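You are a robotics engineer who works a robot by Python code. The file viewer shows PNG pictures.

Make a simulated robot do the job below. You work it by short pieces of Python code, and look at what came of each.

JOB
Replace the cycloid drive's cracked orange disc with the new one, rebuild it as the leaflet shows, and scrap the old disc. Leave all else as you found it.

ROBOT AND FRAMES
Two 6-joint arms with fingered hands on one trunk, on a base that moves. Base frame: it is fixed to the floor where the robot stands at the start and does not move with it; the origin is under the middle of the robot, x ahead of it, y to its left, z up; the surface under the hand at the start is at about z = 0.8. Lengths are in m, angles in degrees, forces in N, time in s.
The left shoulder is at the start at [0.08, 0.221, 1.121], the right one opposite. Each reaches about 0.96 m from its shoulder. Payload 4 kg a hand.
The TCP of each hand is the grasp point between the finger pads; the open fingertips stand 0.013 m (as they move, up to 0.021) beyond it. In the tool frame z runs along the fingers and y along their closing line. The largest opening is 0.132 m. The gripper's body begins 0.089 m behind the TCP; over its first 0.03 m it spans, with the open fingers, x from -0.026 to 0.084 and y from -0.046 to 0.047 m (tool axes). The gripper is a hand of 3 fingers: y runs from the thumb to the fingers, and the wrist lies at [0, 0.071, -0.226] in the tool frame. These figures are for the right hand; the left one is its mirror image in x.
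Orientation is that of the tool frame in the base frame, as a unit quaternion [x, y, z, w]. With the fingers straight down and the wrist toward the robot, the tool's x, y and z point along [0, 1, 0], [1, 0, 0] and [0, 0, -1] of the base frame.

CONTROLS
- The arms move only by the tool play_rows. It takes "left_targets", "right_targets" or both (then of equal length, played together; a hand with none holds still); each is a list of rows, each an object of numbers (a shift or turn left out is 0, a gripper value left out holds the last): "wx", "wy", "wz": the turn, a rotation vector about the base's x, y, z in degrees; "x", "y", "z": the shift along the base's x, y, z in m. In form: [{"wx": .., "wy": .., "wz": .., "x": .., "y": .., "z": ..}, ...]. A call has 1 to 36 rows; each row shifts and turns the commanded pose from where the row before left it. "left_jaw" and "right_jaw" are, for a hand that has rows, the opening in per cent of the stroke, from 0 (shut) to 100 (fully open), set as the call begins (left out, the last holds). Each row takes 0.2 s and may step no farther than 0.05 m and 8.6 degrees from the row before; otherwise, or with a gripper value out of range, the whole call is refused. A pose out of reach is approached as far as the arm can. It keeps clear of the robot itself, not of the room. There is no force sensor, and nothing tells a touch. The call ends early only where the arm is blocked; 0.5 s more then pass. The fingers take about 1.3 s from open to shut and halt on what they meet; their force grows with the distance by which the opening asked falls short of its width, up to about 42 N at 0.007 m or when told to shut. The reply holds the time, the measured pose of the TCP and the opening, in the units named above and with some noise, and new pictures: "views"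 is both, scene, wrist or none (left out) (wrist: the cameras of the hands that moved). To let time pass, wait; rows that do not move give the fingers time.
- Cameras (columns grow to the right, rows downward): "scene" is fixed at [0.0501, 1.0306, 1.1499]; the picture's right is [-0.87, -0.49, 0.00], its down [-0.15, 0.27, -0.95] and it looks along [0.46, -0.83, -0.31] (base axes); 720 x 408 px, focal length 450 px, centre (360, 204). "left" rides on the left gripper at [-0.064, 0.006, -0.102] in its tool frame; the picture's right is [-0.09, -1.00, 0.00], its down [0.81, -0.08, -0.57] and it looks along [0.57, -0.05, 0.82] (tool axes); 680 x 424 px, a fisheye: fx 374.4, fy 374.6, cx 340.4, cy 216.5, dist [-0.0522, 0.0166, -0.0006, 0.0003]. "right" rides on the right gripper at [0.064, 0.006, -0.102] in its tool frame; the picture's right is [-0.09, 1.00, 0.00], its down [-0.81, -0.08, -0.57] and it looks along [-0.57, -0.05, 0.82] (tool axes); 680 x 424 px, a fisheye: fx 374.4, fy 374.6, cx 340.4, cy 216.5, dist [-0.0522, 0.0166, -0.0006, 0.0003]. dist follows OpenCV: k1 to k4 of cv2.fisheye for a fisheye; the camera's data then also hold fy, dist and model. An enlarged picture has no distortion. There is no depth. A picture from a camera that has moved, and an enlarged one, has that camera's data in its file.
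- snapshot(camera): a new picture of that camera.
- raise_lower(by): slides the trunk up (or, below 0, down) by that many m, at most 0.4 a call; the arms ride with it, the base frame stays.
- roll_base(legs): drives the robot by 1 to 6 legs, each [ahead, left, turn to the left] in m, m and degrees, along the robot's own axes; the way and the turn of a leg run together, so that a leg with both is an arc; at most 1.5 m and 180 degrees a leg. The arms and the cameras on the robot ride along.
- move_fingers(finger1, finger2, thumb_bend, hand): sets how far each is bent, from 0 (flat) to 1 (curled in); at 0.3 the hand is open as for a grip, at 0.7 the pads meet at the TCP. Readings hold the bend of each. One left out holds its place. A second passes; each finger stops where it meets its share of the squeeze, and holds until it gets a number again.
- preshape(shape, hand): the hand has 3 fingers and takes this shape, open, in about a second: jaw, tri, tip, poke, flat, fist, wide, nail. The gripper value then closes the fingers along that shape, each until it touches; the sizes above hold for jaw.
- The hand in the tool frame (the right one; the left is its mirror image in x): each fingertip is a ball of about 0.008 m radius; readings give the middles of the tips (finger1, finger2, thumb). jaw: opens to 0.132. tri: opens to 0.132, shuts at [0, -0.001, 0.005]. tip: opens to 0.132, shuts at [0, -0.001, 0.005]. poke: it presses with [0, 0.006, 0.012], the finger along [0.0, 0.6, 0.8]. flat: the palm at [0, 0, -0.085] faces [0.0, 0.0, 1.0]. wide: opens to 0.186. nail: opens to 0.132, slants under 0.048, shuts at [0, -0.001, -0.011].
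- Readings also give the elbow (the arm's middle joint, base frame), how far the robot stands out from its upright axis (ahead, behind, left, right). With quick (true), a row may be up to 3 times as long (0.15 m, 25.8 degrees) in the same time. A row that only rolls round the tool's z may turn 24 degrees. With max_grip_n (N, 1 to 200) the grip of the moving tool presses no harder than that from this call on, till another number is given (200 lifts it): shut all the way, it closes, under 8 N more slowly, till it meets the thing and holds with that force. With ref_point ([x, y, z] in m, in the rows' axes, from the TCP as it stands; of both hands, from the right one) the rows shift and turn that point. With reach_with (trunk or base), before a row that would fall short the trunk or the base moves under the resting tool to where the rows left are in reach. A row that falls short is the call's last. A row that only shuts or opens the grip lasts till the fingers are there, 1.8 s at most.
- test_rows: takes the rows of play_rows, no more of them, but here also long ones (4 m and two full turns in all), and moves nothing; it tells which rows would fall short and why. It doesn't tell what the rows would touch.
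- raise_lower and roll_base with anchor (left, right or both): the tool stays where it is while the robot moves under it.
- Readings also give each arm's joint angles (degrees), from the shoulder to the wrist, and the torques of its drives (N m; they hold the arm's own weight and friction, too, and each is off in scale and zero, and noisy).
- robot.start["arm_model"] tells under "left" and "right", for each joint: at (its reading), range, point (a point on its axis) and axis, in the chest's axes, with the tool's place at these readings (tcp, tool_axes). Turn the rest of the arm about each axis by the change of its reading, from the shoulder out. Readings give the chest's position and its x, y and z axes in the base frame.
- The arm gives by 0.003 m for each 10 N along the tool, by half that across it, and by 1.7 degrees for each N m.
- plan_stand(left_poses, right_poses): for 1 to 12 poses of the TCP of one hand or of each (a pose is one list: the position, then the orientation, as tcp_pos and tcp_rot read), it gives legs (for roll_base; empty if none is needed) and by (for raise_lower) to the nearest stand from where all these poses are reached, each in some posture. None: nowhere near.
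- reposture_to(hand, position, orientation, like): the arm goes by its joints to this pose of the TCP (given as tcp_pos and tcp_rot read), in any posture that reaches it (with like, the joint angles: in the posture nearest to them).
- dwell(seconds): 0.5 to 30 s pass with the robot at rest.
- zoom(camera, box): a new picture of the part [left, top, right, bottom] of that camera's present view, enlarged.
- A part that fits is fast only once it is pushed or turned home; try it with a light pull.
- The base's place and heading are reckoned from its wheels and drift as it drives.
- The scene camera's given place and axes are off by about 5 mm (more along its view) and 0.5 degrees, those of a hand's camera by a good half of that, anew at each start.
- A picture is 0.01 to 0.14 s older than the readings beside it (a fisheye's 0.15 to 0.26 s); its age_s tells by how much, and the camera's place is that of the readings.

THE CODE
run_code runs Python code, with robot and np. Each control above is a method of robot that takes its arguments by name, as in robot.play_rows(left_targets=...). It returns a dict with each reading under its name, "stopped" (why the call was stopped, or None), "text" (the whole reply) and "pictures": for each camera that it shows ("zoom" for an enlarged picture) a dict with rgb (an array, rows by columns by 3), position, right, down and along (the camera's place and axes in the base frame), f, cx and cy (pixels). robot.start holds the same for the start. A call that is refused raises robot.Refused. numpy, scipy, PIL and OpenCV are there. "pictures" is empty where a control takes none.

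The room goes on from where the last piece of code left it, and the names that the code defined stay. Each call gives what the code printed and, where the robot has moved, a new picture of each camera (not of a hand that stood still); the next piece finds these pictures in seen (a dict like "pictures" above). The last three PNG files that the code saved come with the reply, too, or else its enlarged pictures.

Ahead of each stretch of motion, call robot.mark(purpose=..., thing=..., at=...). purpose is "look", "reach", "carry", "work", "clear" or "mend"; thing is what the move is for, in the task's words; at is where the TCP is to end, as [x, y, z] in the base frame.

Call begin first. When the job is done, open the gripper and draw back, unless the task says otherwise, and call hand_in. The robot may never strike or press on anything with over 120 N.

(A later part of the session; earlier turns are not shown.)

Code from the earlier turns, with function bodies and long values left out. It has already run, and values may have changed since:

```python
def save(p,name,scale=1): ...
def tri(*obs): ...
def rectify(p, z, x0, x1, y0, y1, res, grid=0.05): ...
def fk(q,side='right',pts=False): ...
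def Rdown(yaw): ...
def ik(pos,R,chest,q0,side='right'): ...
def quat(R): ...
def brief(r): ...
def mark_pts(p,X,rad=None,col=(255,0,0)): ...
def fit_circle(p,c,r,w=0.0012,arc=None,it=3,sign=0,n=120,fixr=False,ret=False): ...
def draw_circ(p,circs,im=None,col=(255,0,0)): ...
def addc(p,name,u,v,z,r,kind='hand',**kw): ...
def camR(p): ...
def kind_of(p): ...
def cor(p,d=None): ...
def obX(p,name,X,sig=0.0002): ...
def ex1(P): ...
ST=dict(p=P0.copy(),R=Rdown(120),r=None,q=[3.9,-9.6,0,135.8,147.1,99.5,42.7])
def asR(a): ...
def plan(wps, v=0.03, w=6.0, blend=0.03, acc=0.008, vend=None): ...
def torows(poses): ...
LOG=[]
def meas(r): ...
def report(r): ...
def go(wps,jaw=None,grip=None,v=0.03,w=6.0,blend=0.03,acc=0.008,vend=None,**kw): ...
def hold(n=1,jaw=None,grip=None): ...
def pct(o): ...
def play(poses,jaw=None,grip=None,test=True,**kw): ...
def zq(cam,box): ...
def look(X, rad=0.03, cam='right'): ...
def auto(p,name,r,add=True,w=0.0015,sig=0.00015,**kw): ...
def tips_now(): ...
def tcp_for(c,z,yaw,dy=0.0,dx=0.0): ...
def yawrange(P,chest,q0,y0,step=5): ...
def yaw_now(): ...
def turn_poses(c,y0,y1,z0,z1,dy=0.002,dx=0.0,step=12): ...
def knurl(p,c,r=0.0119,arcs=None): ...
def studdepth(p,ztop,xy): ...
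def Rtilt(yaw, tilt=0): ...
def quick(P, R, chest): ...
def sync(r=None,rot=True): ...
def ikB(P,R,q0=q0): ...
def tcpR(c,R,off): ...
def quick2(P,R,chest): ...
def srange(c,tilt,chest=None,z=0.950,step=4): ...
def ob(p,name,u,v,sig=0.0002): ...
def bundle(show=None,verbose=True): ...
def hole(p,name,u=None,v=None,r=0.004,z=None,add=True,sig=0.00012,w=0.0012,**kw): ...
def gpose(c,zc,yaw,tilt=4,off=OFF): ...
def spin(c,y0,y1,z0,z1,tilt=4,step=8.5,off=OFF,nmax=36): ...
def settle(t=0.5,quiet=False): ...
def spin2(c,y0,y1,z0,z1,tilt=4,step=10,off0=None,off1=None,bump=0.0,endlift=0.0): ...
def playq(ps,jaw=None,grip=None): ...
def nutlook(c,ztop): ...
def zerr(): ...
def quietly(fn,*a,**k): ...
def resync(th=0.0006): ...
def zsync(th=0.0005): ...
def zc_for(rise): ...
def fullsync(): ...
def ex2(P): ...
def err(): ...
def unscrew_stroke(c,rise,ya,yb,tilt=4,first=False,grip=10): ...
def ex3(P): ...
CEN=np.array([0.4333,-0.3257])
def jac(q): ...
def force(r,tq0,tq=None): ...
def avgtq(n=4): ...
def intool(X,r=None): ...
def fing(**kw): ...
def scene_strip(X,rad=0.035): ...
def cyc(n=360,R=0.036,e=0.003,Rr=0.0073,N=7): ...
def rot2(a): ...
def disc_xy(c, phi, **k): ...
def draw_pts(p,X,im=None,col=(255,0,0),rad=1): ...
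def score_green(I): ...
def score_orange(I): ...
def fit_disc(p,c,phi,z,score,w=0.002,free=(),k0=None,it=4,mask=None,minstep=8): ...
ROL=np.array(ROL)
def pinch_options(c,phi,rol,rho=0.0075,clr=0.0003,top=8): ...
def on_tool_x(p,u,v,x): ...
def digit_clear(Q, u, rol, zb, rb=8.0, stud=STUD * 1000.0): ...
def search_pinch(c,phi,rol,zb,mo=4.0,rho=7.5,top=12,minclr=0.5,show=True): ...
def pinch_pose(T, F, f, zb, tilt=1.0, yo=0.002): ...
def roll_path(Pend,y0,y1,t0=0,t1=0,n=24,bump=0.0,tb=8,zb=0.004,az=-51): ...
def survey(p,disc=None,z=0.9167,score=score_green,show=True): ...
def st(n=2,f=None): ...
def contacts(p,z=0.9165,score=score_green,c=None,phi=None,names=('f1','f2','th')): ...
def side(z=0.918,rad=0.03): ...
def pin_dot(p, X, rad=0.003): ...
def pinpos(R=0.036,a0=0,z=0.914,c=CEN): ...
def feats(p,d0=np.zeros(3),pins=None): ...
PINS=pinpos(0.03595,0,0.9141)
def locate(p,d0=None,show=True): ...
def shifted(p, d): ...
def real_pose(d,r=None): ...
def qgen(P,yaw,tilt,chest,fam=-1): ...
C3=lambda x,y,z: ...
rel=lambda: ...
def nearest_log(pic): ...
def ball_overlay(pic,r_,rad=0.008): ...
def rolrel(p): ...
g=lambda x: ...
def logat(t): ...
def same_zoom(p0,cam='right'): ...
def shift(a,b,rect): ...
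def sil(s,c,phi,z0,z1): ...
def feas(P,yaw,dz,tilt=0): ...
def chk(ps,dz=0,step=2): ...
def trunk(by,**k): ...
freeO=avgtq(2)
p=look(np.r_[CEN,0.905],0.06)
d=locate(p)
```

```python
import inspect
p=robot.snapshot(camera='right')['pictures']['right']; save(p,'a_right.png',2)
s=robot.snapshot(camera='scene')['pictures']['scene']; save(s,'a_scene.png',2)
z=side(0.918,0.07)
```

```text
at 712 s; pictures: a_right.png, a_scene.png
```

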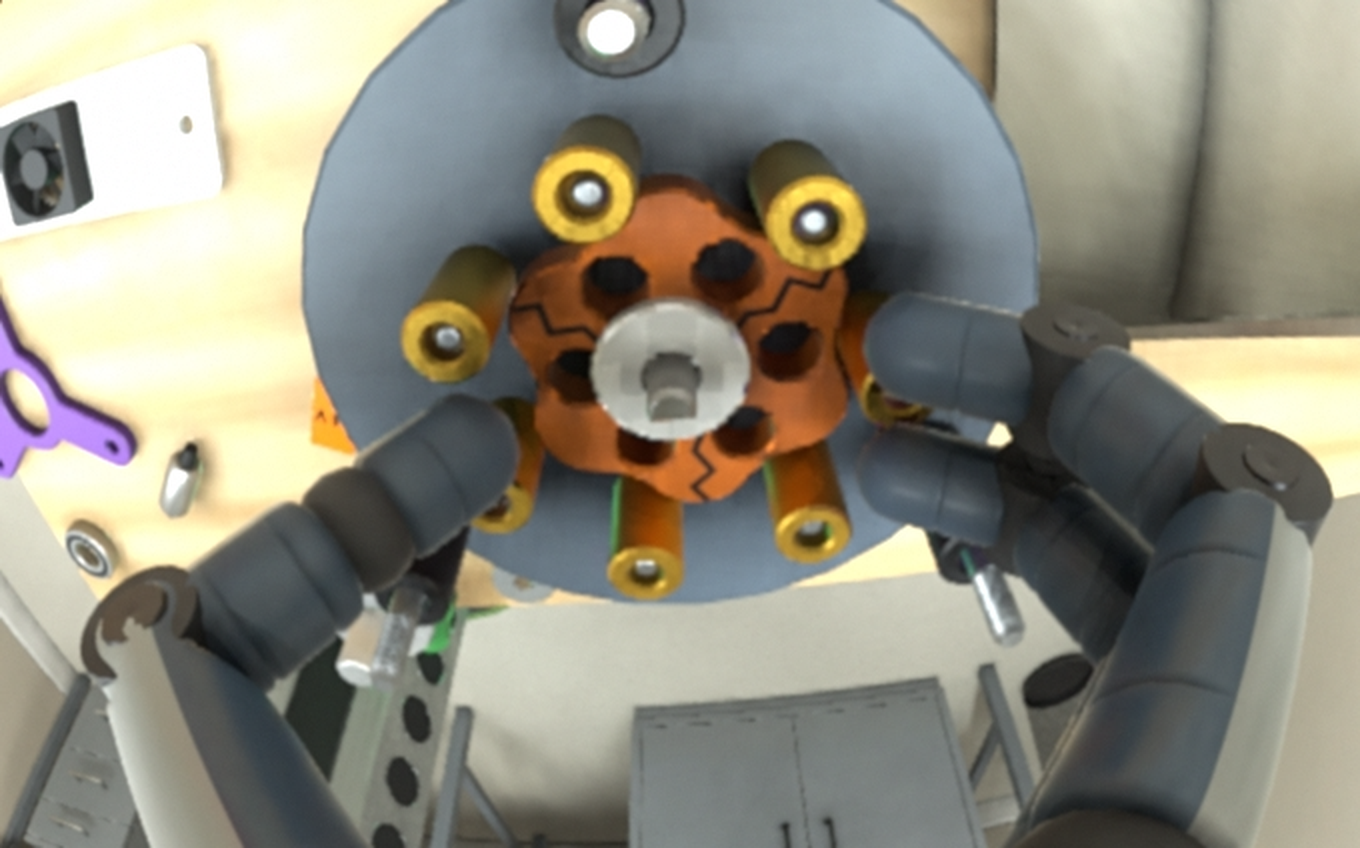

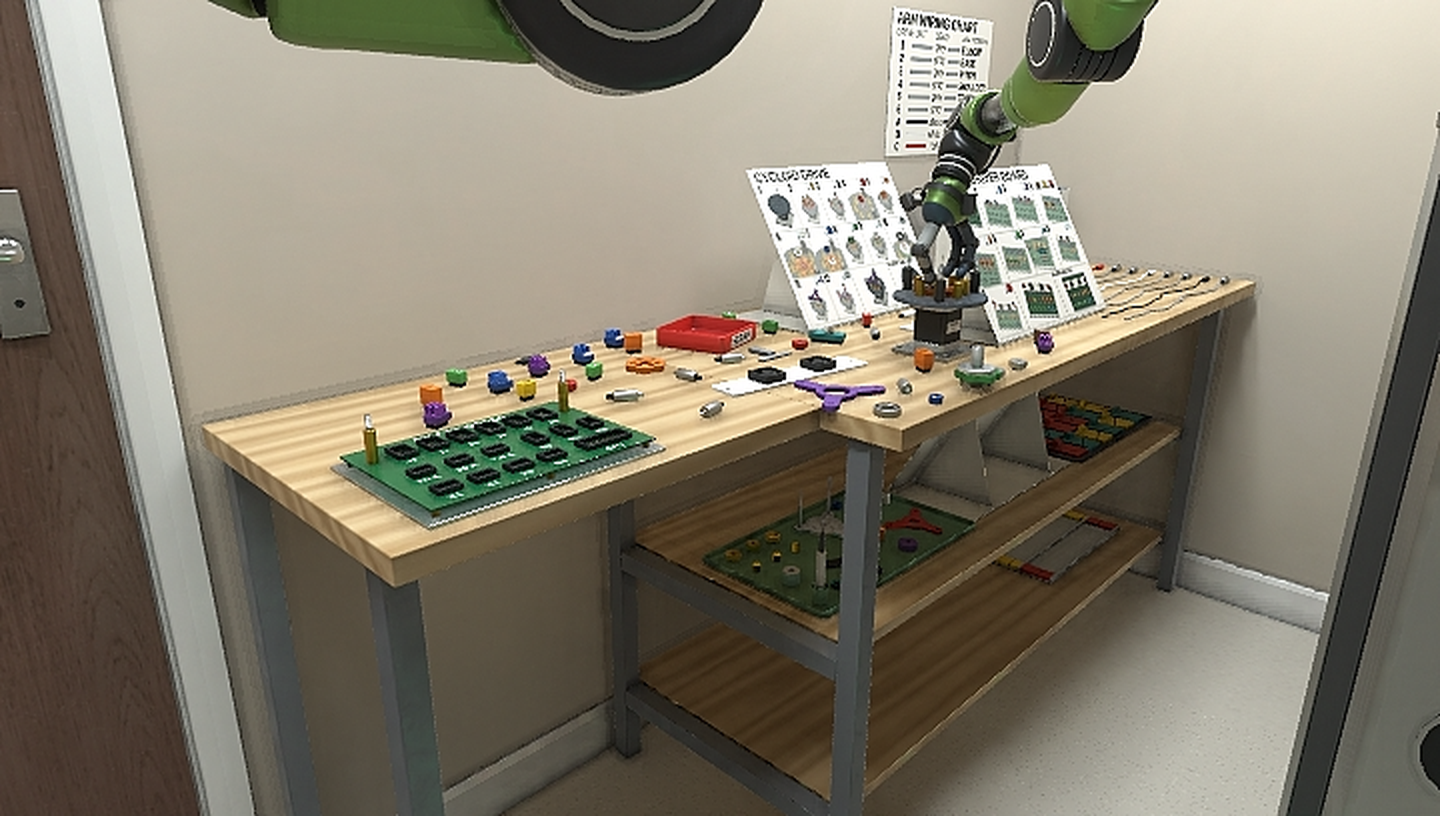

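```python
robot.mark(purpose='reach',thing='cracked orange disc',at=[float(x) for x in C3(-1.7,-0.3,897)])
go([(C3(-1.7,-0.3,900),None)],v=0.002,acc=0.002)
tq=avgtq(2); print(rel(), force(ST['r'],freeO,tq), ST['r']['right_fingertips'])
save(side(0.915,0.06),'s.png')
```

```text
t 713.4 stop None pos [ 0.4312 -0.3309  0.9104] err mm [-0.4 -4.9 10.4] rot err [-1.56  0.44 -0.16] open 0.0488 bend [0.59, 0.59, 0.48] 
   q [56.4, 43.4, 0.0, 34.7, 28.7, -104.3, 49.0] tq [-0.95, 7.08, 1.4, 0.78, 0.35, 0.23, -0.01] chz 1.4916 
   tips [[0.0116, 0.0327, -0.0116], [-0.0116, 0.0338, -0.0106], [0.0008, -0.0334, -0.0109]]
[ -2.   -5.2 910.9] (array([-1.7, -3.3, 18.4]), array([ 1.05, -0.26, -0.14,  0.16, -0.01, -0.03])) [[0.0122, 0.0327, -0.0104], [-0.0116, 0.0338, -0.0106], [0.0008, -0.0334, -0.0109]]
at 714 s; pictures: scene, s.png
```

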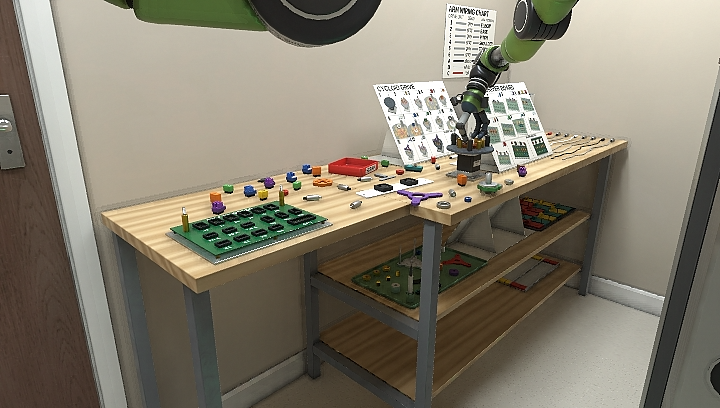

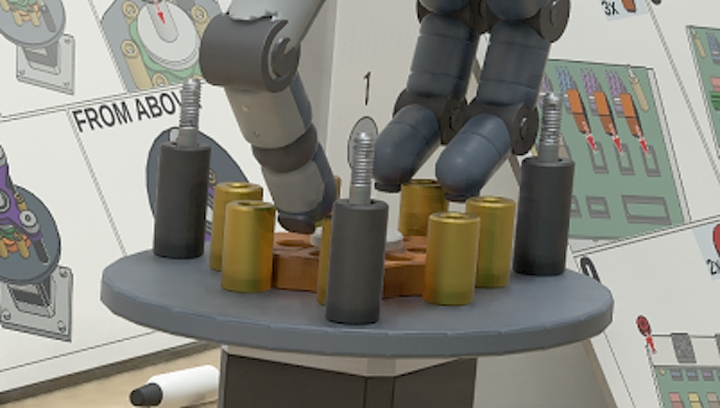

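```python
print(type(LOG),len(LOG))
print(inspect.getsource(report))
e=LOG[-1]; print(type(e), (list(e.keys()) if isinstance(e,dict) else e))
s=look(np.array([ROL[6][0],ROL[6][1],0.920]),0.022,'scene'); save((255*(s['rgb']/255.)**0.6).astype(np.uint8),'s.png',2)
h=look(np.array([ROL[6][0],ROL[6][1],0.9172]),0.03,'right'); save((255*(h['rgb']/255.)**0.7).astype(np.uint8),'h.png',2)
```

```text
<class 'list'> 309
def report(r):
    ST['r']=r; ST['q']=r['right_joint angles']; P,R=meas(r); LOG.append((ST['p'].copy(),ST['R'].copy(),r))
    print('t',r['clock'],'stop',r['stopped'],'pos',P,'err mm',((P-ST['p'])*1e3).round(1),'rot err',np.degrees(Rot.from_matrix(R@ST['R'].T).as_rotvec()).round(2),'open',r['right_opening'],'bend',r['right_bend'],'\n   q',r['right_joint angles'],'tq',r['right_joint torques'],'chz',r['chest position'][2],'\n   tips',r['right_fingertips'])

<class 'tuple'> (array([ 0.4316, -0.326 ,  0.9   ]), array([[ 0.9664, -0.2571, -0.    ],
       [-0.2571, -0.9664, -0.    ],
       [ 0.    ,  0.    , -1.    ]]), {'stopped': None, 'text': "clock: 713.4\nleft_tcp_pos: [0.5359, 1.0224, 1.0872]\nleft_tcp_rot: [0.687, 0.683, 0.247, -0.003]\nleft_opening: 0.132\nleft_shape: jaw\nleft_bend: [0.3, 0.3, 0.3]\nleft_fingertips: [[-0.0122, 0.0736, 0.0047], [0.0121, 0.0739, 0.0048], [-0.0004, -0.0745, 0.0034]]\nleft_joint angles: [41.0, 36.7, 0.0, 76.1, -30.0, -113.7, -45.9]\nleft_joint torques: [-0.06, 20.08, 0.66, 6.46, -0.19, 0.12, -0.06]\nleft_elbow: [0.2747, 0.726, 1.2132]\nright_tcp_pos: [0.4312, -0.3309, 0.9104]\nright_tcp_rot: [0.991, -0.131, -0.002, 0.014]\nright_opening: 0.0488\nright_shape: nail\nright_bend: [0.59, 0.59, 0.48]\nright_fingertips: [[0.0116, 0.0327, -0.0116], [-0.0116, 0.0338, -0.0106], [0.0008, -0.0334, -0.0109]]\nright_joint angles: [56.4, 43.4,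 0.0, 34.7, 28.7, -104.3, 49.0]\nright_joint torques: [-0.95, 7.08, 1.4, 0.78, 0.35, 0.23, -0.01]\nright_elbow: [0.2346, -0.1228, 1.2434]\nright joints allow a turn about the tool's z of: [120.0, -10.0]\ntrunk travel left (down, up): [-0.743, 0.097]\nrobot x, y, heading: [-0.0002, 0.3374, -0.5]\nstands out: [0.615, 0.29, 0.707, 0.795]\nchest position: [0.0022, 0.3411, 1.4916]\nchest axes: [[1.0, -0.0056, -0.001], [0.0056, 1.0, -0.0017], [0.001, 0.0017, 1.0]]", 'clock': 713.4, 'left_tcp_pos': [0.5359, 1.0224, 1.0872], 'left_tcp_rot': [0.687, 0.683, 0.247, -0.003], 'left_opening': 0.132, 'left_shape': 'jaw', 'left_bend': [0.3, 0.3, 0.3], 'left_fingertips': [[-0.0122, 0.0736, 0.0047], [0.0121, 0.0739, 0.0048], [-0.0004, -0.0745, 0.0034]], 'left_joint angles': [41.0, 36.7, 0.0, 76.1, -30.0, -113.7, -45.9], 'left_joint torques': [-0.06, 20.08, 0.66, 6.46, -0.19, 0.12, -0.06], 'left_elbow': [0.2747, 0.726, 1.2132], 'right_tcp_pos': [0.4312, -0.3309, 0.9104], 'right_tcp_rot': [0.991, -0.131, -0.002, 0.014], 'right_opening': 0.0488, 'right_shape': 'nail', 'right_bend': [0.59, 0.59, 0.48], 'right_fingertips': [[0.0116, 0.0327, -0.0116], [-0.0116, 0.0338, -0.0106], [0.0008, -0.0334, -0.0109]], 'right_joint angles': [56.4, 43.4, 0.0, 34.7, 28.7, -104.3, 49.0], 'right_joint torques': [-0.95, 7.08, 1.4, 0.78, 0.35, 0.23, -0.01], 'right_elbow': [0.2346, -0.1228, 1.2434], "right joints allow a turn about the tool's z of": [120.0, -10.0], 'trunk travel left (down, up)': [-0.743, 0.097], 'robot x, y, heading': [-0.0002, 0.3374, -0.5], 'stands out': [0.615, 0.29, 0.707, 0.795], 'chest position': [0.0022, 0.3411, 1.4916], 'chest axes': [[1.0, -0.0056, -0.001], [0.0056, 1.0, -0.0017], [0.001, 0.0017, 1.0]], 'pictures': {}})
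at 714 s; pictures: s.png, h.png
```

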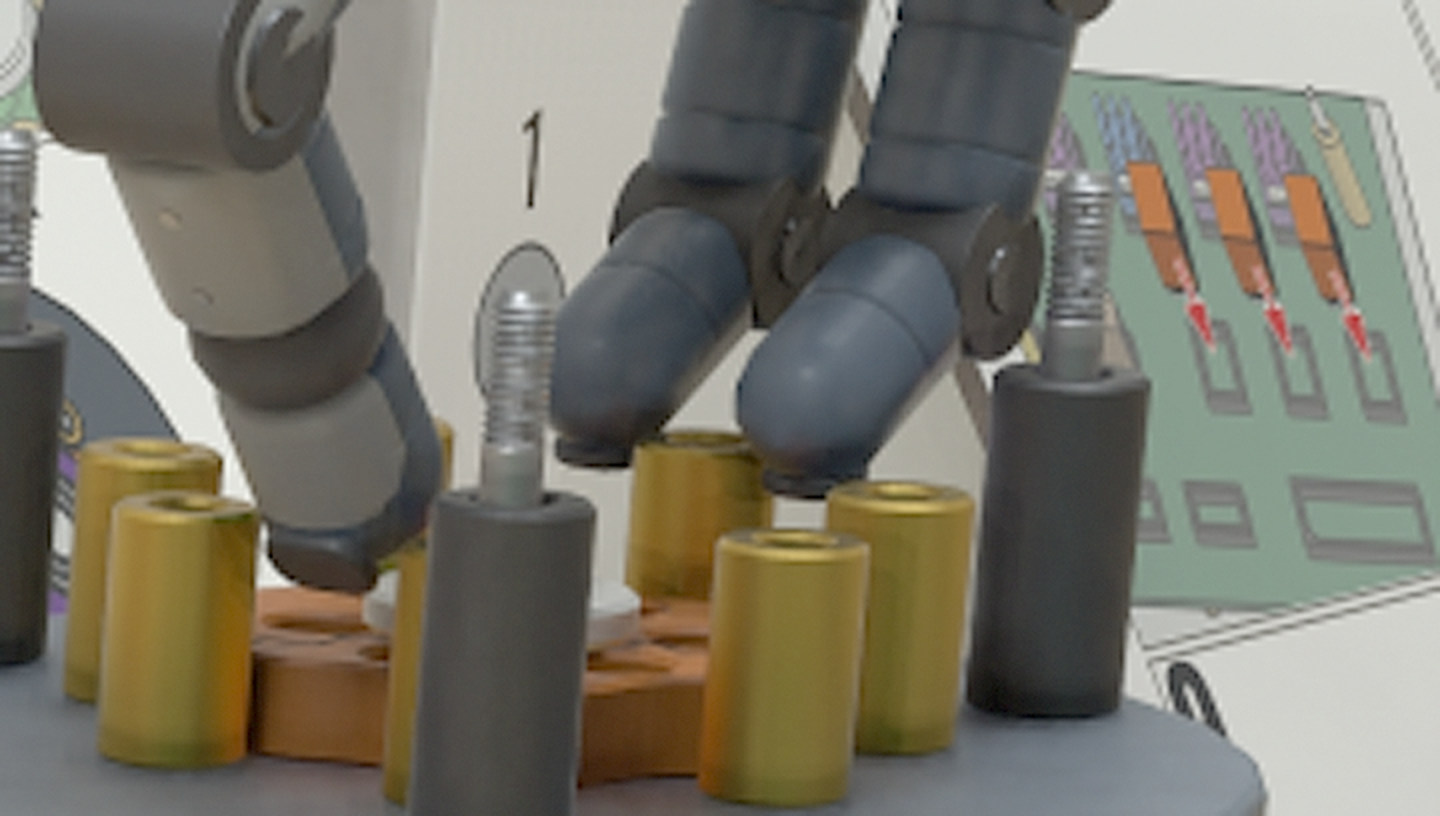

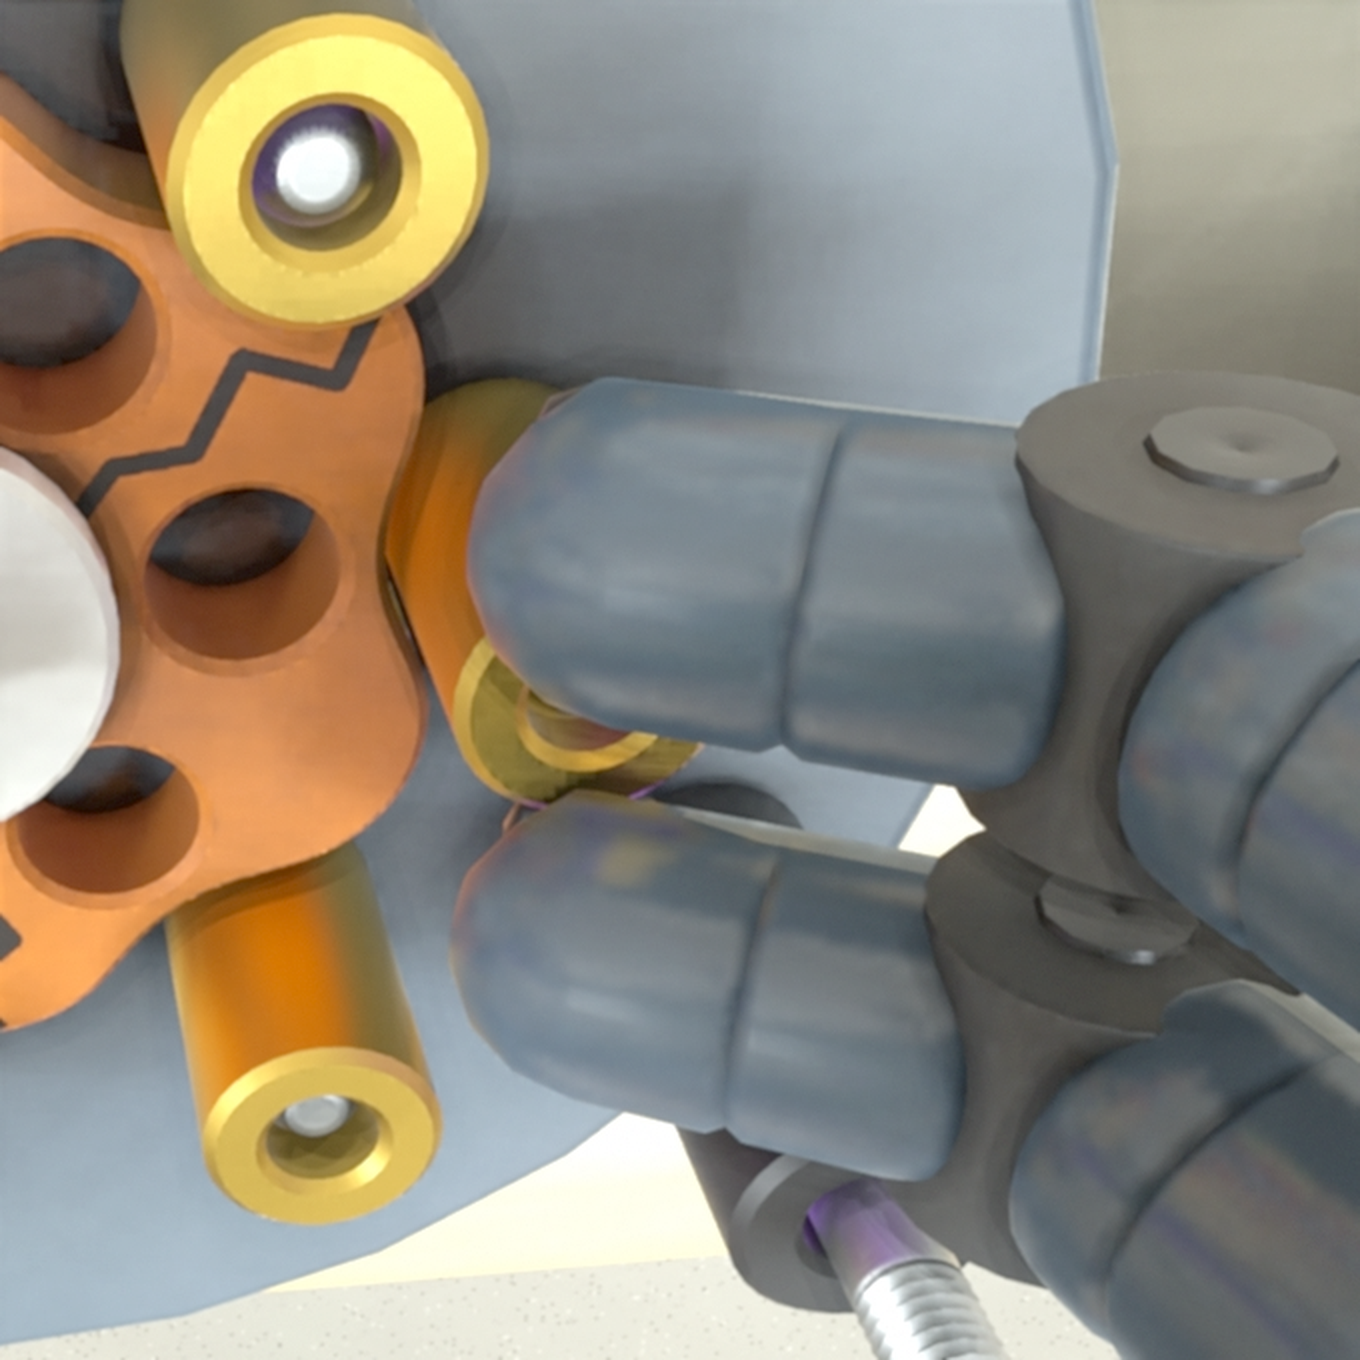

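```python
for i,(p_,R_,r_) in enumerate(LOG):
    t=np.array(r_['right_fingertips'])*1e3; sp=t[0,0]-t[1,0]
    if sp>25.6 or sp<22.8:
        P,R=meas(r_); print(i,r_['clock'],r_['right_shape'],r_['right_opening'],r_['right_bend'],t.round(1).tolist(),round(sp,1),((P-np.r_[CEN,0])*1e3).round(1))
```

```text
6 23.3 jaw 0.0123 [0.67, 0.68, 0.66] [[11.5, 13.0, 4.6], [-11.2, 12.6, 4.6], [-0.1, -12.2, 2.6]] 22.7 [ -8.6  55.  946.1]
12 38.6 jaw 0.0183 [0.64, 0.66, 0.65] [[11.4, 18.0, 4.8], [-11.3, 15.2, 3.6], [-0.5, -15.5, 2.9]] 22.7 [-37.3 -41.7 947.9]
75 228.8 jaw 0.0195 [0.64, 0.64, 0.64] [[10.9, 16.7, 6.1], [-11.0, 18.3, 5.2], [0.1, -17.0, 3.7]] 21.9 [ 58.3 -19.4 950.8]
76 230.3 jaw 0.0193 [0.65, 0.65, 0.64] [[10.9, 16.7, 6.1], [-11.8, 17.3, 5.1], [0.1, -17.0, 3.7]] 22.7 [ 58.4 -18.7 969.1]
77 230.8 jaw 0.0193 [0.65, 0.65, 0.64] [[10.9, 16.7, 6.1], [-11.8, 17.3, 5.1], [0.1, -17.0, 3.7]] 22.7 [ 58.4 -18.5 969.1]
78 235.0 jaw 0.0194 [0.65, 0.65, 0.64] [[10.9, 16.7, 6.1], [-11.8, 17.3, 5.1], [0.1, -17.0, 3.7]] 22.7 [-116.4  100.7  816.7]
91 276.8 jaw 0.0371 [0.6, 0.6, 0.58] [[11.8, 25.0, 4.8], [-10.9, 25.2, 5.4], [0.0, -28.8, 3.9]] 22.7 [-12.3  53.6 948.9]
92 281.6 jaw 0.0359 [0.6, 0.6, 0.59] [[11.8, 25.0, 4.8], [-10.9, 25.2, 5.4], [-0.3, -25.5, 3.6]] 22.7 [-12.1  53.4 947.4]
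132 359.7 jaw 0.0502 [0.55, 0.55, 0.55] [[11.3, 32.9, 4.5], [-11.4, 33.2, 4.5], [-0.2, -35.0, 4.3]] 22.7 [  0.9  -2.5 969.1]
133 360.2 jaw 0.0502 [0.55, 0.55, 0.55] [[11.3, 32.9, 4.5], [-11.4, 33.2, 4.5], [-0.2, -35.0, 4.3]] 22.7 [  0.9  -2.5 969. ]
246 551.7 fingers 0.0463 [0.53, 0.43, 0.6] [[11.0, 37.0, 5.7], [-11.3, 51.6, 4.6], [0.0, -24.2, 3.3]] 22.3 [ -4.   -0.9 929.2]
at 714 s; pictures: none, as the robot has not moved
```

```python
seenk=set()
rows=[]
for i,(p_,R_,r_) in enumerate(LOG):
    t=np.array(r_['right_fingertips'])*1e3
    k=(r_['right_shape'],round(r_['right_opening']*1e3/3),tuple(np.round(np.array(r_['right_bend'])*20)))
    if k in seenk: continue
    seenk.add(k); rows.append((r_['right_shape'],r_['right_opening'],i,r_['right_bend'],t.round(1).tolist()))
for x in sorted(rows): print(x)
```

```text
.36, 0.58], [[12.6, 29.1, 6.6], [-11.3, 63.3, 5.3], [-0.4, -32.2, 4.9]])
('fingers', 0.0464, 247, [0.52, 0.46, 0.6], [[11.9, 36.2, 5.4], [-12.4, 48.1, 5.0], [0.2, -22.7, 3.0]])
('fingers', 0.0467, 226, [0.57, 0.36, 0.58], [[11.9, 29.1, 5.5], [-11.3, 63.3, 5.3], [-0.4, -32.2, 4.9]])
('fingers', 0.047, 259, [0.56, 0.57, 0.57], [[11.6, 31.1, 5.0], [-11.7, 30.0, 4.6], [0.2, -30.4, 4.4]])
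('fingers', 0.0473, 224, [0.57, 0.36, 0.57], [[13.0, 29.0, 4.5], [-11.3, 63.3, 5.3], [-0.4, -32.2, 4.9]])
('fingers', 0.0507, 232, [0.56, 0.36, 0.55], [[12.7, 31.2, 5.7], [-11.3, 63.3, 5.3], [-0.2, -34.2, 4.5]])
('fingers', 0.0562, 230, [0.54, 0.36, 0.54], [[12.0, 34.4, 6.5], [-11.3, 63.3, 5.3], [-0.2, -35.8, 3.5]])
('fingers', 0.063, 228, [0.51, 0.36, 0.53], [[11.6, 39.8, 6.0], [-11.3, 63.3, 5.3], [0.2, -38.0, 5.1]])
('fingers', 0.0674, 233, [0.5, 0.36, 0.49], [[11.8, 40.1, 5.4], [-11.3, 63.3, 5.3], [0.3, -40.6, 2.9]])
('fingers', 0.0691, 221, [0.5, 0.36, 0.5], [[11.6, 41.1, 5.4], [-11.3, 63.3, 5.3], [-0.1, -42.2, 4.4]])
('fingers', 0.0713, 223, [0.5, 0.36, 0.48], [[11.6, 41.1, 5.4], [-11.3, 63.3, 5.3], [-0.1, -45.0, 0.8]])
('fingers', 0.0759, 220, [0.46, 0.36, 0.5], [[11.8, 47.9, 6.6], [-11.3, 63.3, 5.3], [-0.1, -42.2, 4.4]])
('fingers', 0.0853, 211, [0.39, 0.5, 0.5], [[11.8, 58.7, 6.5], [-11.4, 40.4, 5.5], [-0.3, -42.6, 3.5]])
('fingers', 0.0907, 214, [0.32, 0.52, 0.56], [[11.9, 71.4, 5.0], [-11.0, 36.3, 6.2], [-0.1, -34.6, 5.4]])
('fingers', 0.0913, 215, [0.32, 0.53, 0.55], [[11.9, 71.4, 5.0], [-11.7, 35.3, 5.5], [0.1, -35.1, 4.0]])
('fingers', 0.0981, 212, [0.32, 0.5, 0.5], [[11.9, 71.4, 5.0], [-11.4, 40.4, 5.5], [-0.3, -42.6, 3.5]])
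('fingers', 0.1007, 219, [0.32, 0.49, 0.49], [[11.9, 71.4, 5.0], [-11.9, 42.7, 5.7], [-0.9, -44.4, 3.8]])
('jaw', 0.0, 127, [0.69, 0.71, 0.7], [[11.5, 8.3, 5.5], [-12.2, 6.5, 4.5], [0.6, -11.0, 5.7]])
('jaw', 0.0, 128, [0.74, 0.75, 0.76], [[12.2, -1.9, 1.6], [-13.1, -3.1, 2.5], [0.2, 0.2, -0.3]])
('jaw', 0.0, 129, [0.73, 0.73, 0.7], [[11.9, 1.0, 4.2], [-12.2, 2.0, 4.5], [-0.5, -2.7, 3.1]])
('jaw', 0.0038, 147, [0.68, 0.68, 0.69], [[11.8, 10.8, 6.2], [-11.8, 11.3, 6.4], [0.4, -12.4, 5.2]])
('jaw', 0.0062, 145, [0.69, 0.71, 0.68], [[12.1, 11.2, 5.4], [-12.0, 5.6, 4.6], [-0.1, -10.0, 3.2]])
('jaw', 0.0078, 144, [0.68, 0.71, 0.68], [[12.1, 11.2, 5.4], [-12.2, 7.6, 3.7], [-0.1, -10.0, 3.2]])
('jaw', 0.009, 138, [0.68, 0.67, 0.67], [[11.9, 11.8, 4.9], [-11.7, 12.0, 4.3], [0.2, -11.5, 4.0]])
('jaw', 0.0091, 139, [0.67, 0.67, 0.67], [[11.9, 11.8, 4.9], [-12.9, 12.2, 5.7], [0.6, -12.5, 2.8]])
('jaw', 0.0095, 143, [0.69, 0.71, 0.67], [[11.8, 11.0, 3.9], [-11.9, 5.7, 2.7], [0.3, -10.1, 2.3]])
('jaw', 0.0123, 5, [0.67, 0.67, 0.66], [[11.5, 13.0, 4.6], [-11.8, 13.4, 4.7], [0.6, -12.8, 2.8]])
('jaw', 0.0123, 6, [0.67, 0.68, 0.66], [[11.5, 13.0, 4.6], [-11.2, 12.6, 4.6], [-0.1, -12.2, 2.6]])
('jaw', 0.0126, 136, [0.68, 0.68, 0.67], [[12.1, 12.1, 4.3], [-12.4, 12.4, 4.9], [0.3, -11.5, 3.0]])
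('jaw', 0.0154, 13, [0.66, 0.69, 0.66], [[11.8, 15.4, 4.2], [-12.0, 11.1, 4.2], [0.1, -13.2, 2.1]])
('jaw', 0.0175, 52, [0.64, 0.68, 0.65], [[11.9, 17.7, 5.2], [-11.3, 10.5, 3.8], [-0.4, -15.0, 3.0]])
('jaw', 0.0175, 85, [0.62, 0.64, 0.66], [[12.3, 20.8, 4.8], [-12.4, 17.6, 5.2], [-0.5, -13.7, 2.8]])
('jaw', 0.0189, 2, [0.65, 0.65, 0.65], [[11.5, 17.0, 4.6], [-11.9, 16.9, 4.7], [-0.1, -16.2, 3.4]])
('jaw', 0.0196, 39, [0.66, 0.66, 0.63], [[11.8, 15.3, 4.9], [-12.2, 15.3, 4.4], [0.1, -20.0, 3.7]])
('jaw', 0.0214, 38, [0.66, 0.66, 0.62], [[12.2, 16.1, 5.1], [-12.2, 15.3, 4.4], [0.1, -20.0, 3.7]])
('jaw', 0.0243, 134, [0.63, 0.63, 0.63], [[12.0, 18.7, 4.7], [-11.6, 19.3, 4.8], [-0.9, -18.5, 3.2]])
('jaw', 0.0265, 153, [0.61, 0.61, 0.63], [[11.9, 23.3, 5.0], [-12.1, 23.9, 5.8], [-0.1, -20.6, 4.6]])
('jaw', 0.0267, 135, [0.62, 0.62, 0.62], [[11.6, 20.6, 5.2], [-12.3, 20.6, 4.7], [0.6, -22.1, 4.1]])
('jaw', 0.0294, 122, [0.61, 0.61, 0.61], [[12.1, 22.9, 5.8], [-11.9, 23.1, 5.9], [-0.3, -24.3, 3.9]])
('jaw', 0.0333, 15, [0.6, 0.59, 0.6], [[11.7, 24.7, 5.8], [-12.0, 24.8, 5.5], [0.1, -25.5, 3.9]])
('jaw', 0.0367, 4, [0.58, 0.58, 0.59], [[11.8, 26.8, 6.2], [-11.8, 26.4, 5.6], [-0.2, -28.5, 3.7]])
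('jaw', 0.0373, 257, [0.56, 0.57, 0.62], [[12.1, 30.7, 4.4], [-11.8, 30.2, 5.7], [0.1, -20.6, 3.0]])
('jaw', 0.0383, 256, [0.57, 0.57, 0.61], [[12.1, 30.7, 4.4], [-11.1, 30.0, 3.7], [0.1, -20.6, 3.0]])
('jaw', 0.0386, 87, [0.6, 0.6, 0.57], [[12.4, 24.9, 5.4], [-12.5, 24.8, 5.8], [0.1, -28.7, 3.3]])
('jaw', 0.0401, 7, [0.58, 0.58, 0.58], [[11.2, 27.9, 5.2], [-11.7, 27.9, 4.8], [0.6, -28.9, 4.1]])
('jaw', 0.0413, 0, [0.58, 0.58, 0.58], [[11.4, 28.8, 5.1], [-12.5, 29.1, 5.1], [-0.4, -29.1, 3.6]])
('jaw', 0.0425, 1, [0.57, 0.57, 0.57], [[11.4, 28.8, 5.1], [-12.5, 29.1, 5.1], [-0.2, -29.6, 4.4]])
('jaw', 0.0441, 149, [0.56, 0.56, 0.57], [[12.2, 30.6, 6.3], [-11.3, 30.3, 6.2], [-0.2, -32.0, 4.7]])
('jaw', 0.0456, 242, [0.55, 0.53, 0.58], [[12.6, 32.6, 4.7], [-11.9, 35.8, 4.3], [0.2, -27.9, 4.0]])
('jaw', 0.0468, 157, [0.56, 0.56, 0.56], [[11.9, 30.9, 6.0], [-11.8, 32.4, 4.7], [-0.4, -32.2, 3.6]])
('jaw', 0.0493, 274, [0.54, 0.51, 0.58], [[11.2, 34.7, 5.1], [-12.2, 39.3, 4.6], [-0.1, -26.1, 3.1]])
('jaw', 0.0502, 132, [0.55, 0.55, 0.55], [[11.3, 32.9, 4.5], [-11.4, 33.2, 4.5], [-0.2, -35.0, 4.3]])
('jaw', 0.0506, 273, [0.54, 0.51, 0.57], [[11.2, 34.7, 5.1], [-11.8, 39.8, 4.8], [-1.0, -28.2, 2.4]])
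('jaw', 0.053, 131, [0.53, 0.53, 0.55], [[12.5, 37.1, 4.9], [-12.1, 35.7, 5.7], [-0.2, -35.0, 4.3]])
('jaw', 0.0654, 210, [0.5, 0.5, 0.5], [[12.0, 41.1, 5.9], [-11.4, 40.4, 5.5], [-0.3, -42.6, 3.5]])
('jaw', 0.0851, 208, [0.44, 0.44, 0.45], [[11.8, 51.0, 6.0], [-12.0, 50.1, 4.9], [0.3, -50.1, 4.4]])
('jaw', 0.0876, 112, [0.43, 0.44, 0.44], [[12.7, 53.4, 4.4], [-12.2, 50.0, 4.4], [0.3, -52.7, 3.6]])
('jaw', 0.1003, 119, [0.39, 0.39, 0.4], [[11.4, 58.5, 5.0], [-12.0, 59.3, 4.9], [0.6, -59.9, 4.2]])
('jaw', 0.1013, 108, [0.39, 0.39, 0.39], [[11.9, 58.8, 4.6], [-12.0, 59.2, 4.8], [0.6, -60.2, 4.8]])
('nail', 0.0042, 299, [0.74, 0.73, 0.57], [[12.6, 9.2, -10.6], [-12.1, 11.7, -9.1], [0.8, -11.5, -12.1]])
('nail', 0.0047, 298, [0.74, 0.72, 0.57], [[12.4, 9.9, -11.2], [-11.7, 13.2, -9.6], [-0.1, -9.9, -12.4]])
('nail', 0.0053, 269, [0.74, 0.74, 0.55], [[12.2, 7.4, -10.6], [-11.6, 9.9, -10.9], [0.1, -13.4, -12.0]])
('nail', 0.0176, 295, [0.7, 0.7, 0.5], [[12.1, 16.9, -9.7], [-12.8, 17.3, -10.6], [0.0, -17.8, -11.4]])
('nail', 0.0216, 302, [0.69, 0.69, 0.48], [[11.3, 19.3, -10.1], [-12.7, 19.1, -9.7], [0.0, -20.0, -12.4]])
('nail', 0.0251, 169, [0.69, 0.69, 0.48], [[11.6, 18.9, -11.6], [-12.3, 18.9, -11.0], [-0.2, -21.1, -13.6]])
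('nail', 0.0256, 294, [0.67, 0.67, 0.48], [[11.9, 20.6, -11.1], [-11.1, 21.2, -11.2], [0.4, -22.5, -12.5]])
('nail', 0.0258, 168, [0.69, 0.69, 0.48], [[11.6, 18.9, -11.6], [-12.3, 18.9, -11.0], [-0.2, -21.1, -13.6]])
('nail', 0.0289, 268, [0.68, 0.67, 0.48], [[11.3, 21.4, -11.0], [-12.0, 21.1, -10.9], [0.6, -24.3, -12.6]])
('nail', 0.0335, 267, [0.66, 0.66, 0.48], [[12.1, 23.5, -10.7], [-11.6, 23.3, -11.1], [-0.1, -25.6, -13.4]])
('nail', 0.0377, 266, [0.64, 0.63, 0.48], [[11.8, 24.7, -10.9], [-11.8, 25.8, -10.8], [0.0, -27.6, -12.8]])
('nail', 0.0389, 162, [0.62, 0.63, 0.48], [[12.5, 27.9, -10.0], [-12.5, 27.3, -11.1], [1.2, -27.8, -11.9]])
('nail', 0.0398, 270, [0.62, 0.62, 0.48], [[12.3, 28.5, -10.3], [-12.0, 27.9, -11.6], [0.0, -28.8, -11.2]])
('nail', 0.0433, 160, [0.61, 0.61, 0.48], [[11.6, 29.3, -10.7], [-12.0, 30.2, -11.2], [-0.4, -31.0, -12.4]])
('nail', 0.0445, 161, [0.6, 0.61, 0.48], [[11.6, 29.3, -10.7], [-12.0, 30.2, -11.2], [-0.4, -31.0, -12.4]])
('nail', 0.0472, 263, [0.59, 0.59, 0.48], [[11.9, 31.0, -10.0], [-11.7, 32.1, -9.3], [0.5, -31.8, -11.2]])
('nail', 0.0496, 303, [0.58, 0.59, 0.48], [[11.6, 31.8, -10.3], [-11.7, 32.1, -10.0], [0.8, -33.4, -10.9]])
('nail', 0.0505, 307, [0.56, 0.56, 0.48], [[11.5, 36.3, -9.6], [-11.6, 35.7, -7.7], [0.8, -33.4, -10.9]])
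('nail', 0.1297, 159, [0.31, 0.31, 0.31], [[11.6, 73.4, 4.7], [-12.0, 72.8, 4.8], [-0.3, -73.7, 3.5]])
at 714 s; pictures: none, as the robot has not moved
```

```python
robot.mark(purpose='mend',thing='cracked orange disc (fingers stopped on a roller)',at=[float(x) for x in C3(-1.7,-3,925)])
go([(C3(-1.7,-2.5,925),None)],v=0.008,acc=0.004)
settle()
print(rel())
for i in range(122,158):
    p_,R_,r_=LOG[i]; t=np.array(r_['right_fingertips'])*1e3; P,R=meas(r_)
    yaw=np.degrees(np.arctan2(R[1,1],R[0,1])); tl=np.degrees(np.arcsin(R[2,1]))
    print(i,r_['clock'],r_['right_shape'],r_['right_opening'],t.round(1).tolist(),((P-np.r_[CEN,0])*1e3).round(1),round(yaw),round(tl,1))
```

```text
t 715.9 stop None pos [ 0.4302 -0.3284  0.925 ] err mm [-1.4 -0.2  0. ] rot err [ 0.06  0.45 -0.05] open 0.0498 bend [0.58, 0.58, 0.48] 
   q [56.8, 42.0, 0.0, 39.8, 30.1, -108.7, 50.9] tq [-0.24, 18.89, 1.49, 7.01, 0.46, 0.01, 0.05] chz 1.4901 
   tips [[0.0115, 0.0317, -0.0095], [-0.012, 0.0342, -0.0081], [0.0008, -0.0334, -0.0109]]
t 716.4 stop None pos [ 0.4303 -0.3286  0.9249] err mm [-1.3 -0.4 -0.1] rot err [0.06 0.45 0.08] open 0.0494 bend [0.58, 0.58, 0.48] 
   q [56.8, 42.1, 0.0, 39.8, 30.1, -108.7, 50.8] tq [0.36, 19.21, 1.52, 6.89, 0.39, -0.12, 0.02] chz 1.4901 
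   tips [[0.0119, 0.0326, -0.0098], [-0.0119, 0.033, -0.0101], [0.0008, -0.0334, -0.0109]]
[ -3.   -2.9 924.9]
122 350.3 jaw 0.0294 [[12.1, 22.9, 5.8], [-11.9, 23.1, 5.9], [-0.3, -24.3, 3.9]] [  3.6  -1.3 982.3] 105 3.0
123 350.8 jaw 0.0294 [[12.1, 22.9, 5.8], [-11.9, 23.1, 5.9], [-0.3, -24.3, 3.9]] [  3.5  -1.1 982.2] 105 3.0
124 352.3 jaw 0.0294 [[12.1, 22.9, 5.8], [-11.9, 23.1, 5.9], [-0.3, -24.3, 3.9]] [  0.   -4.8 949.4] 105 3.0
125 352.8 jaw 0.0294 [[12.1, 22.9, 5.8], [-11.9, 23.1, 5.9], [-0.3, -24.3, 3.9]] [ -0.2  -4.8 949.4] 105 3.0
126 353.4 jaw 0.0294 [[12.1, 22.9, 5.8], [-11.9, 23.1, 5.9], [-0.3, -24.3, 3.9]] [  1.   -4.7 947.2] 105 3.0
127 354.8 jaw 0.0 [[11.5, 8.3, 5.5], [-12.2, 6.5, 4.5], [0.6, -11.0, 5.7]] [  1.4  -4.4 949.4] 105 2.8
128 355.3 jaw 0.0 [[12.2, -1.9, 1.6], [-13.1, -3.1, 2.5], [0.2, 0.2, -0.3]] [  2.8  -5.  949.9] 105 2.8
129 357.2 jaw 0.0 [[11.9, 1.0, 4.2], [-12.2, 2.0, 4.5], [-0.5, -2.7, 3.1]] [  0.6  -3.1 959.4] 105 3.0
130 357.7 jaw 0.0 [[11.9, 1.0, 4.2], [-11.4, 0.6, 4.8], [-0.5, -2.7, 3.1]] [  0.8  -3.3 959.5] 105 3.0
131 359.0 jaw 0.053 [[12.5, 37.1, 4.9], [-12.1, 35.7, 5.7], [-0.2, -35.0, 4.3]] [  1.1  -2.6 969.1] 105 2.8
132 359.7 jaw 0.0502 [[11.3, 32.9, 4.5], [-11.4, 33.2, 4.5], [-0.2, -35.0, 4.3]] [  0.9  -2.5 969.1] 105 3.1
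133 360.2 jaw 0.0502 [[11.3, 32.9, 4.5], [-11.4, 33.2, 4.5], [-0.2, -35.0, 4.3]] [  0.9  -2.5 969. ] 105 3.1
134 361.8 jaw 0.0243 [[12.0, 18.7, 4.7], [-11.6, 19.3, 4.8], [-0.9, -18.5, 3.2]] [ -0.5  -5.3 948.3] 105 3.1
135 362.3 jaw 0.0267 [[11.6, 20.6, 5.2], [-12.3, 20.6, 4.7], [0.6, -22.1, 4.1]] [ -0.5  -5.2 948.2] 105 3.1
136 363.5 jaw 0.0126 [[12.1, 12.1, 4.3], [-12.4, 12.4, 4.9], [0.3, -11.5, 3.0]] [ -0.7  -4.  948.4] 105 2.9
137 364.1 jaw 0.012 [[12.5, 11.1, 4.3], [-12.4, 12.4, 4.9], [0.3, -11.5, 3.0]] [ -0.2  -4.6 948.3] 105 2.9
138 365.9 jaw 0.009 [[11.9, 11.8, 4.9], [-11.7, 12.0, 4.3], [0.2, -11.5, 4.0]] [  1.2  -4.6 959.1] 105 3.0
139 366.4 jaw 0.0091 [[11.9, 11.8, 4.9], [-12.9, 12.2, 5.7], [0.6, -12.5, 2.8]] [  1.1  -4.6 959.3] 105 3.0
140 367.2 jaw 0.0278 [[11.8, 22.0, 4.8], [-12.4, 21.9, 6.2], [0.0, -23.2, 3.5]] [  1.2  -4.6 959.3] 105 3.0
141 368.4 jaw 0.0278 [[11.8, 22.0, 4.8], [-12.4, 21.9, 6.2], [0.0, -23.2, 3.5]] [  1.6  -5.2 946.5] 105 3.1
142 368.9 jaw 0.0278 [[11.8, 22.0, 4.8], [-12.4, 21.9, 6.2], [0.0, -23.2, 3.5]] [  1.6  -5.2 946.6] 105 3.0
143 370.5 jaw 0.0095 [[11.8, 11.0, 3.9], [-11.9, 5.7, 2.7], [0.3, -10.1, 2.3]] [  1.7  -4.5 948. ] 105 2.9
144 371.0 jaw 0.0078 [[12.1, 11.2, 5.4], [-12.2, 7.6, 3.7], [-0.1, -10.0, 3.2]] [  1.4  -4.5 947.3] 105 2.8
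145 372.5 jaw 0.0062 [[12.1, 11.2, 5.4], [-12.0, 5.6, 4.6], [-0.1, -10.0, 3.2]] [  0.4  -5.5 950.8] 105 2.8
146 373.0 jaw 0.0063 [[12.1, 11.2, 5.4], [-12.0, 7.8, 4.1], [-0.1, -10.0, 3.2]] [  0.5  -5.3 950.5] 105 2.6
147 382.0 jaw 0.0038 [[11.8, 10.8, 6.2], [-11.8, 11.3, 6.4], [0.4, -12.4, 5.2]] [ -0.5  -5.2 956.9] 105 2.9
148 382.5 jaw 0.0038 [[11.8, 10.8, 6.2], [-11.8, 11.3, 6.4], [0.4, -12.4, 5.2]] [ -0.5  -5.3 956.7] 105 3.0
149 383.5 jaw 0.0441 [[12.2, 30.6, 6.3], [-11.3, 30.3, 6.2], [-0.2, -32.0, 4.7]] [ -0.1  -5.8 954.5] 105 3.0
150 384.9 jaw 0.044 [[12.2, 30.6, 6.3], [-11.3, 30.3, 6.2], [-0.2, -32.0, 4.7]] [  0.7  -3.1 935.6] 105 2.2
151 385.4 jaw 0.044 [[12.2, 30.6, 6.3], [-11.3, 30.3, 6.2], [-0.2, -32.0, 4.7]] [  0.5  -3.  935.4] 105 2.1
152 385.9 jaw 0.044 [[12.2, 30.6, 6.3], [-11.3, 30.3, 6.2], [-0.2, -32.0, 4.7]] [  0.7  -3.4 935.8] 105 2.1
153 387.1 jaw 0.0265 [[11.9, 23.3, 5.0], [-12.1, 23.9, 5.8], [-0.1, -20.6, 4.6]] [ -0.3  -3.7 936.9] 105 2.1
154 387.6 jaw 0.0233 [[12.2, 19.4, 3.7], [-11.7, 18.6, 3.4], [0.3, -15.4, 2.5]] [  1.3  -2.7 941.9] 105 1.7
155 389.0 jaw 0.0217 [[12.2, 17.9, 3.4], [-11.7, 18.6, 3.4], [-0.2, -15.3, 3.7]] [ -0.4  -2.4 945.1] 105 2.0
156 389.5 jaw 0.0189 [[12.0, 13.8, 2.9], [-11.8, 15.0, 4.1], [0.1, -12.0, 2.3]] [ -0.1  -2.6 945.3] 105 2.0
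157 390.8 jaw 0.0468 [[11.9, 30.9, 6.0], [-11.8, 32.4, 4.7], [-0.4, -32.2, 3.6]] [  0.2  -3.  943. ] 105 2.1
at 716 s; pictures: scene, right
```

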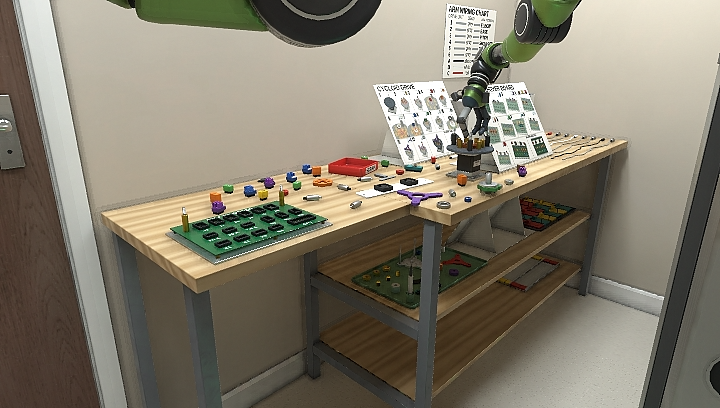

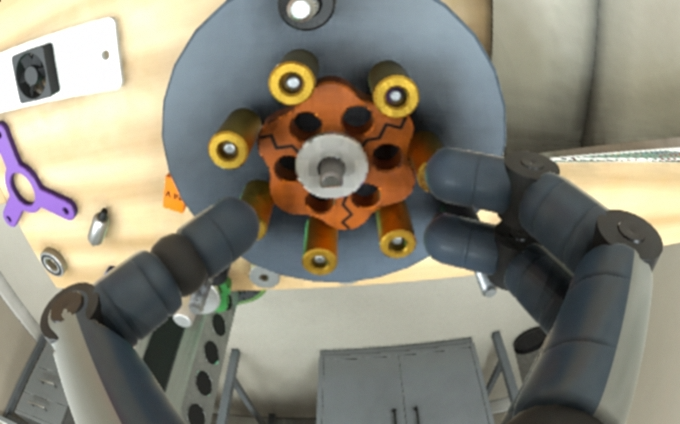

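```python
s=cor(zq('scene',[300,130,540,266]))
im=rectify(s,0.8018,0.26,0.90,-0.45,0.15,0.0006)
save(im,'map.png')
ch=np.array(ST['r']['chest position'])
for P in [(0.47,-0.135,0.805),(0.47,-0.17,0.82),(0.36,-0.24,0.82),(0.53,-0.25,0.805),(0.58,-0.22,0.805),(0.36,-0.27,0.82)]:
    print(P,[(y,round(feas(np.array(P),y,0)[1]*1e3,1),int(feas(np.array(P),y,0)[0][3]),int(feas(np.array(P),y,0)[0][5])) for y in (-105,-130,-150,-180,-210)])
```

```text
(0.47, -0.135, 0.805) [(-105, 0.0, 54, -94), (-130, 0.0, 63, -82), (-150, 0.0, 69, -70), (-180, 0.0, 75, -51), (-210, 4.7, 78, -41)]
(0.47, -0.17, 0.82) [(-105, 0.0, 51, -96), (-130, 0.0, 60, -84), (-150, 0.0, 67, -73), (-180, 0.0, 74, -55), (-210, 0.0, 77, -44)]
(0.36, -0.24, 0.82) [(-105, 0.0, 56, -105), (-130, 0.0, 63, -95), (-150, 0.0, 69, -84), (-180, 0.0, 77, -65), (-210, 0.0, 82, -49)]
(0.53, -0.25, 0.805) [(-105, 31.1, 12, -76), (-130, 15.4, 12, -66), (-150, 1.7, 12, -56), (-180, 0.0, 40, -45), (-210, 0.0, 47, -34)]
(0.58, -0.22, 0.805) [(-105, 40.7, 12, -72), (-130, 24.7, 12, -61), (-150, 11.1, 12, -51), (-180, 0.0, 29, -38), (-210, 0.0, 38, -29)]
(0.36, -0.27, 0.82) [(-105, 0.0, 47, -103), (-130, 0.0, 56, -94), (-150, 0.0, 63, -84), (-180, 0.0, 72, -66), (-210, 0.0, 77, -49)]
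at 716 s; pictures: map.png
```

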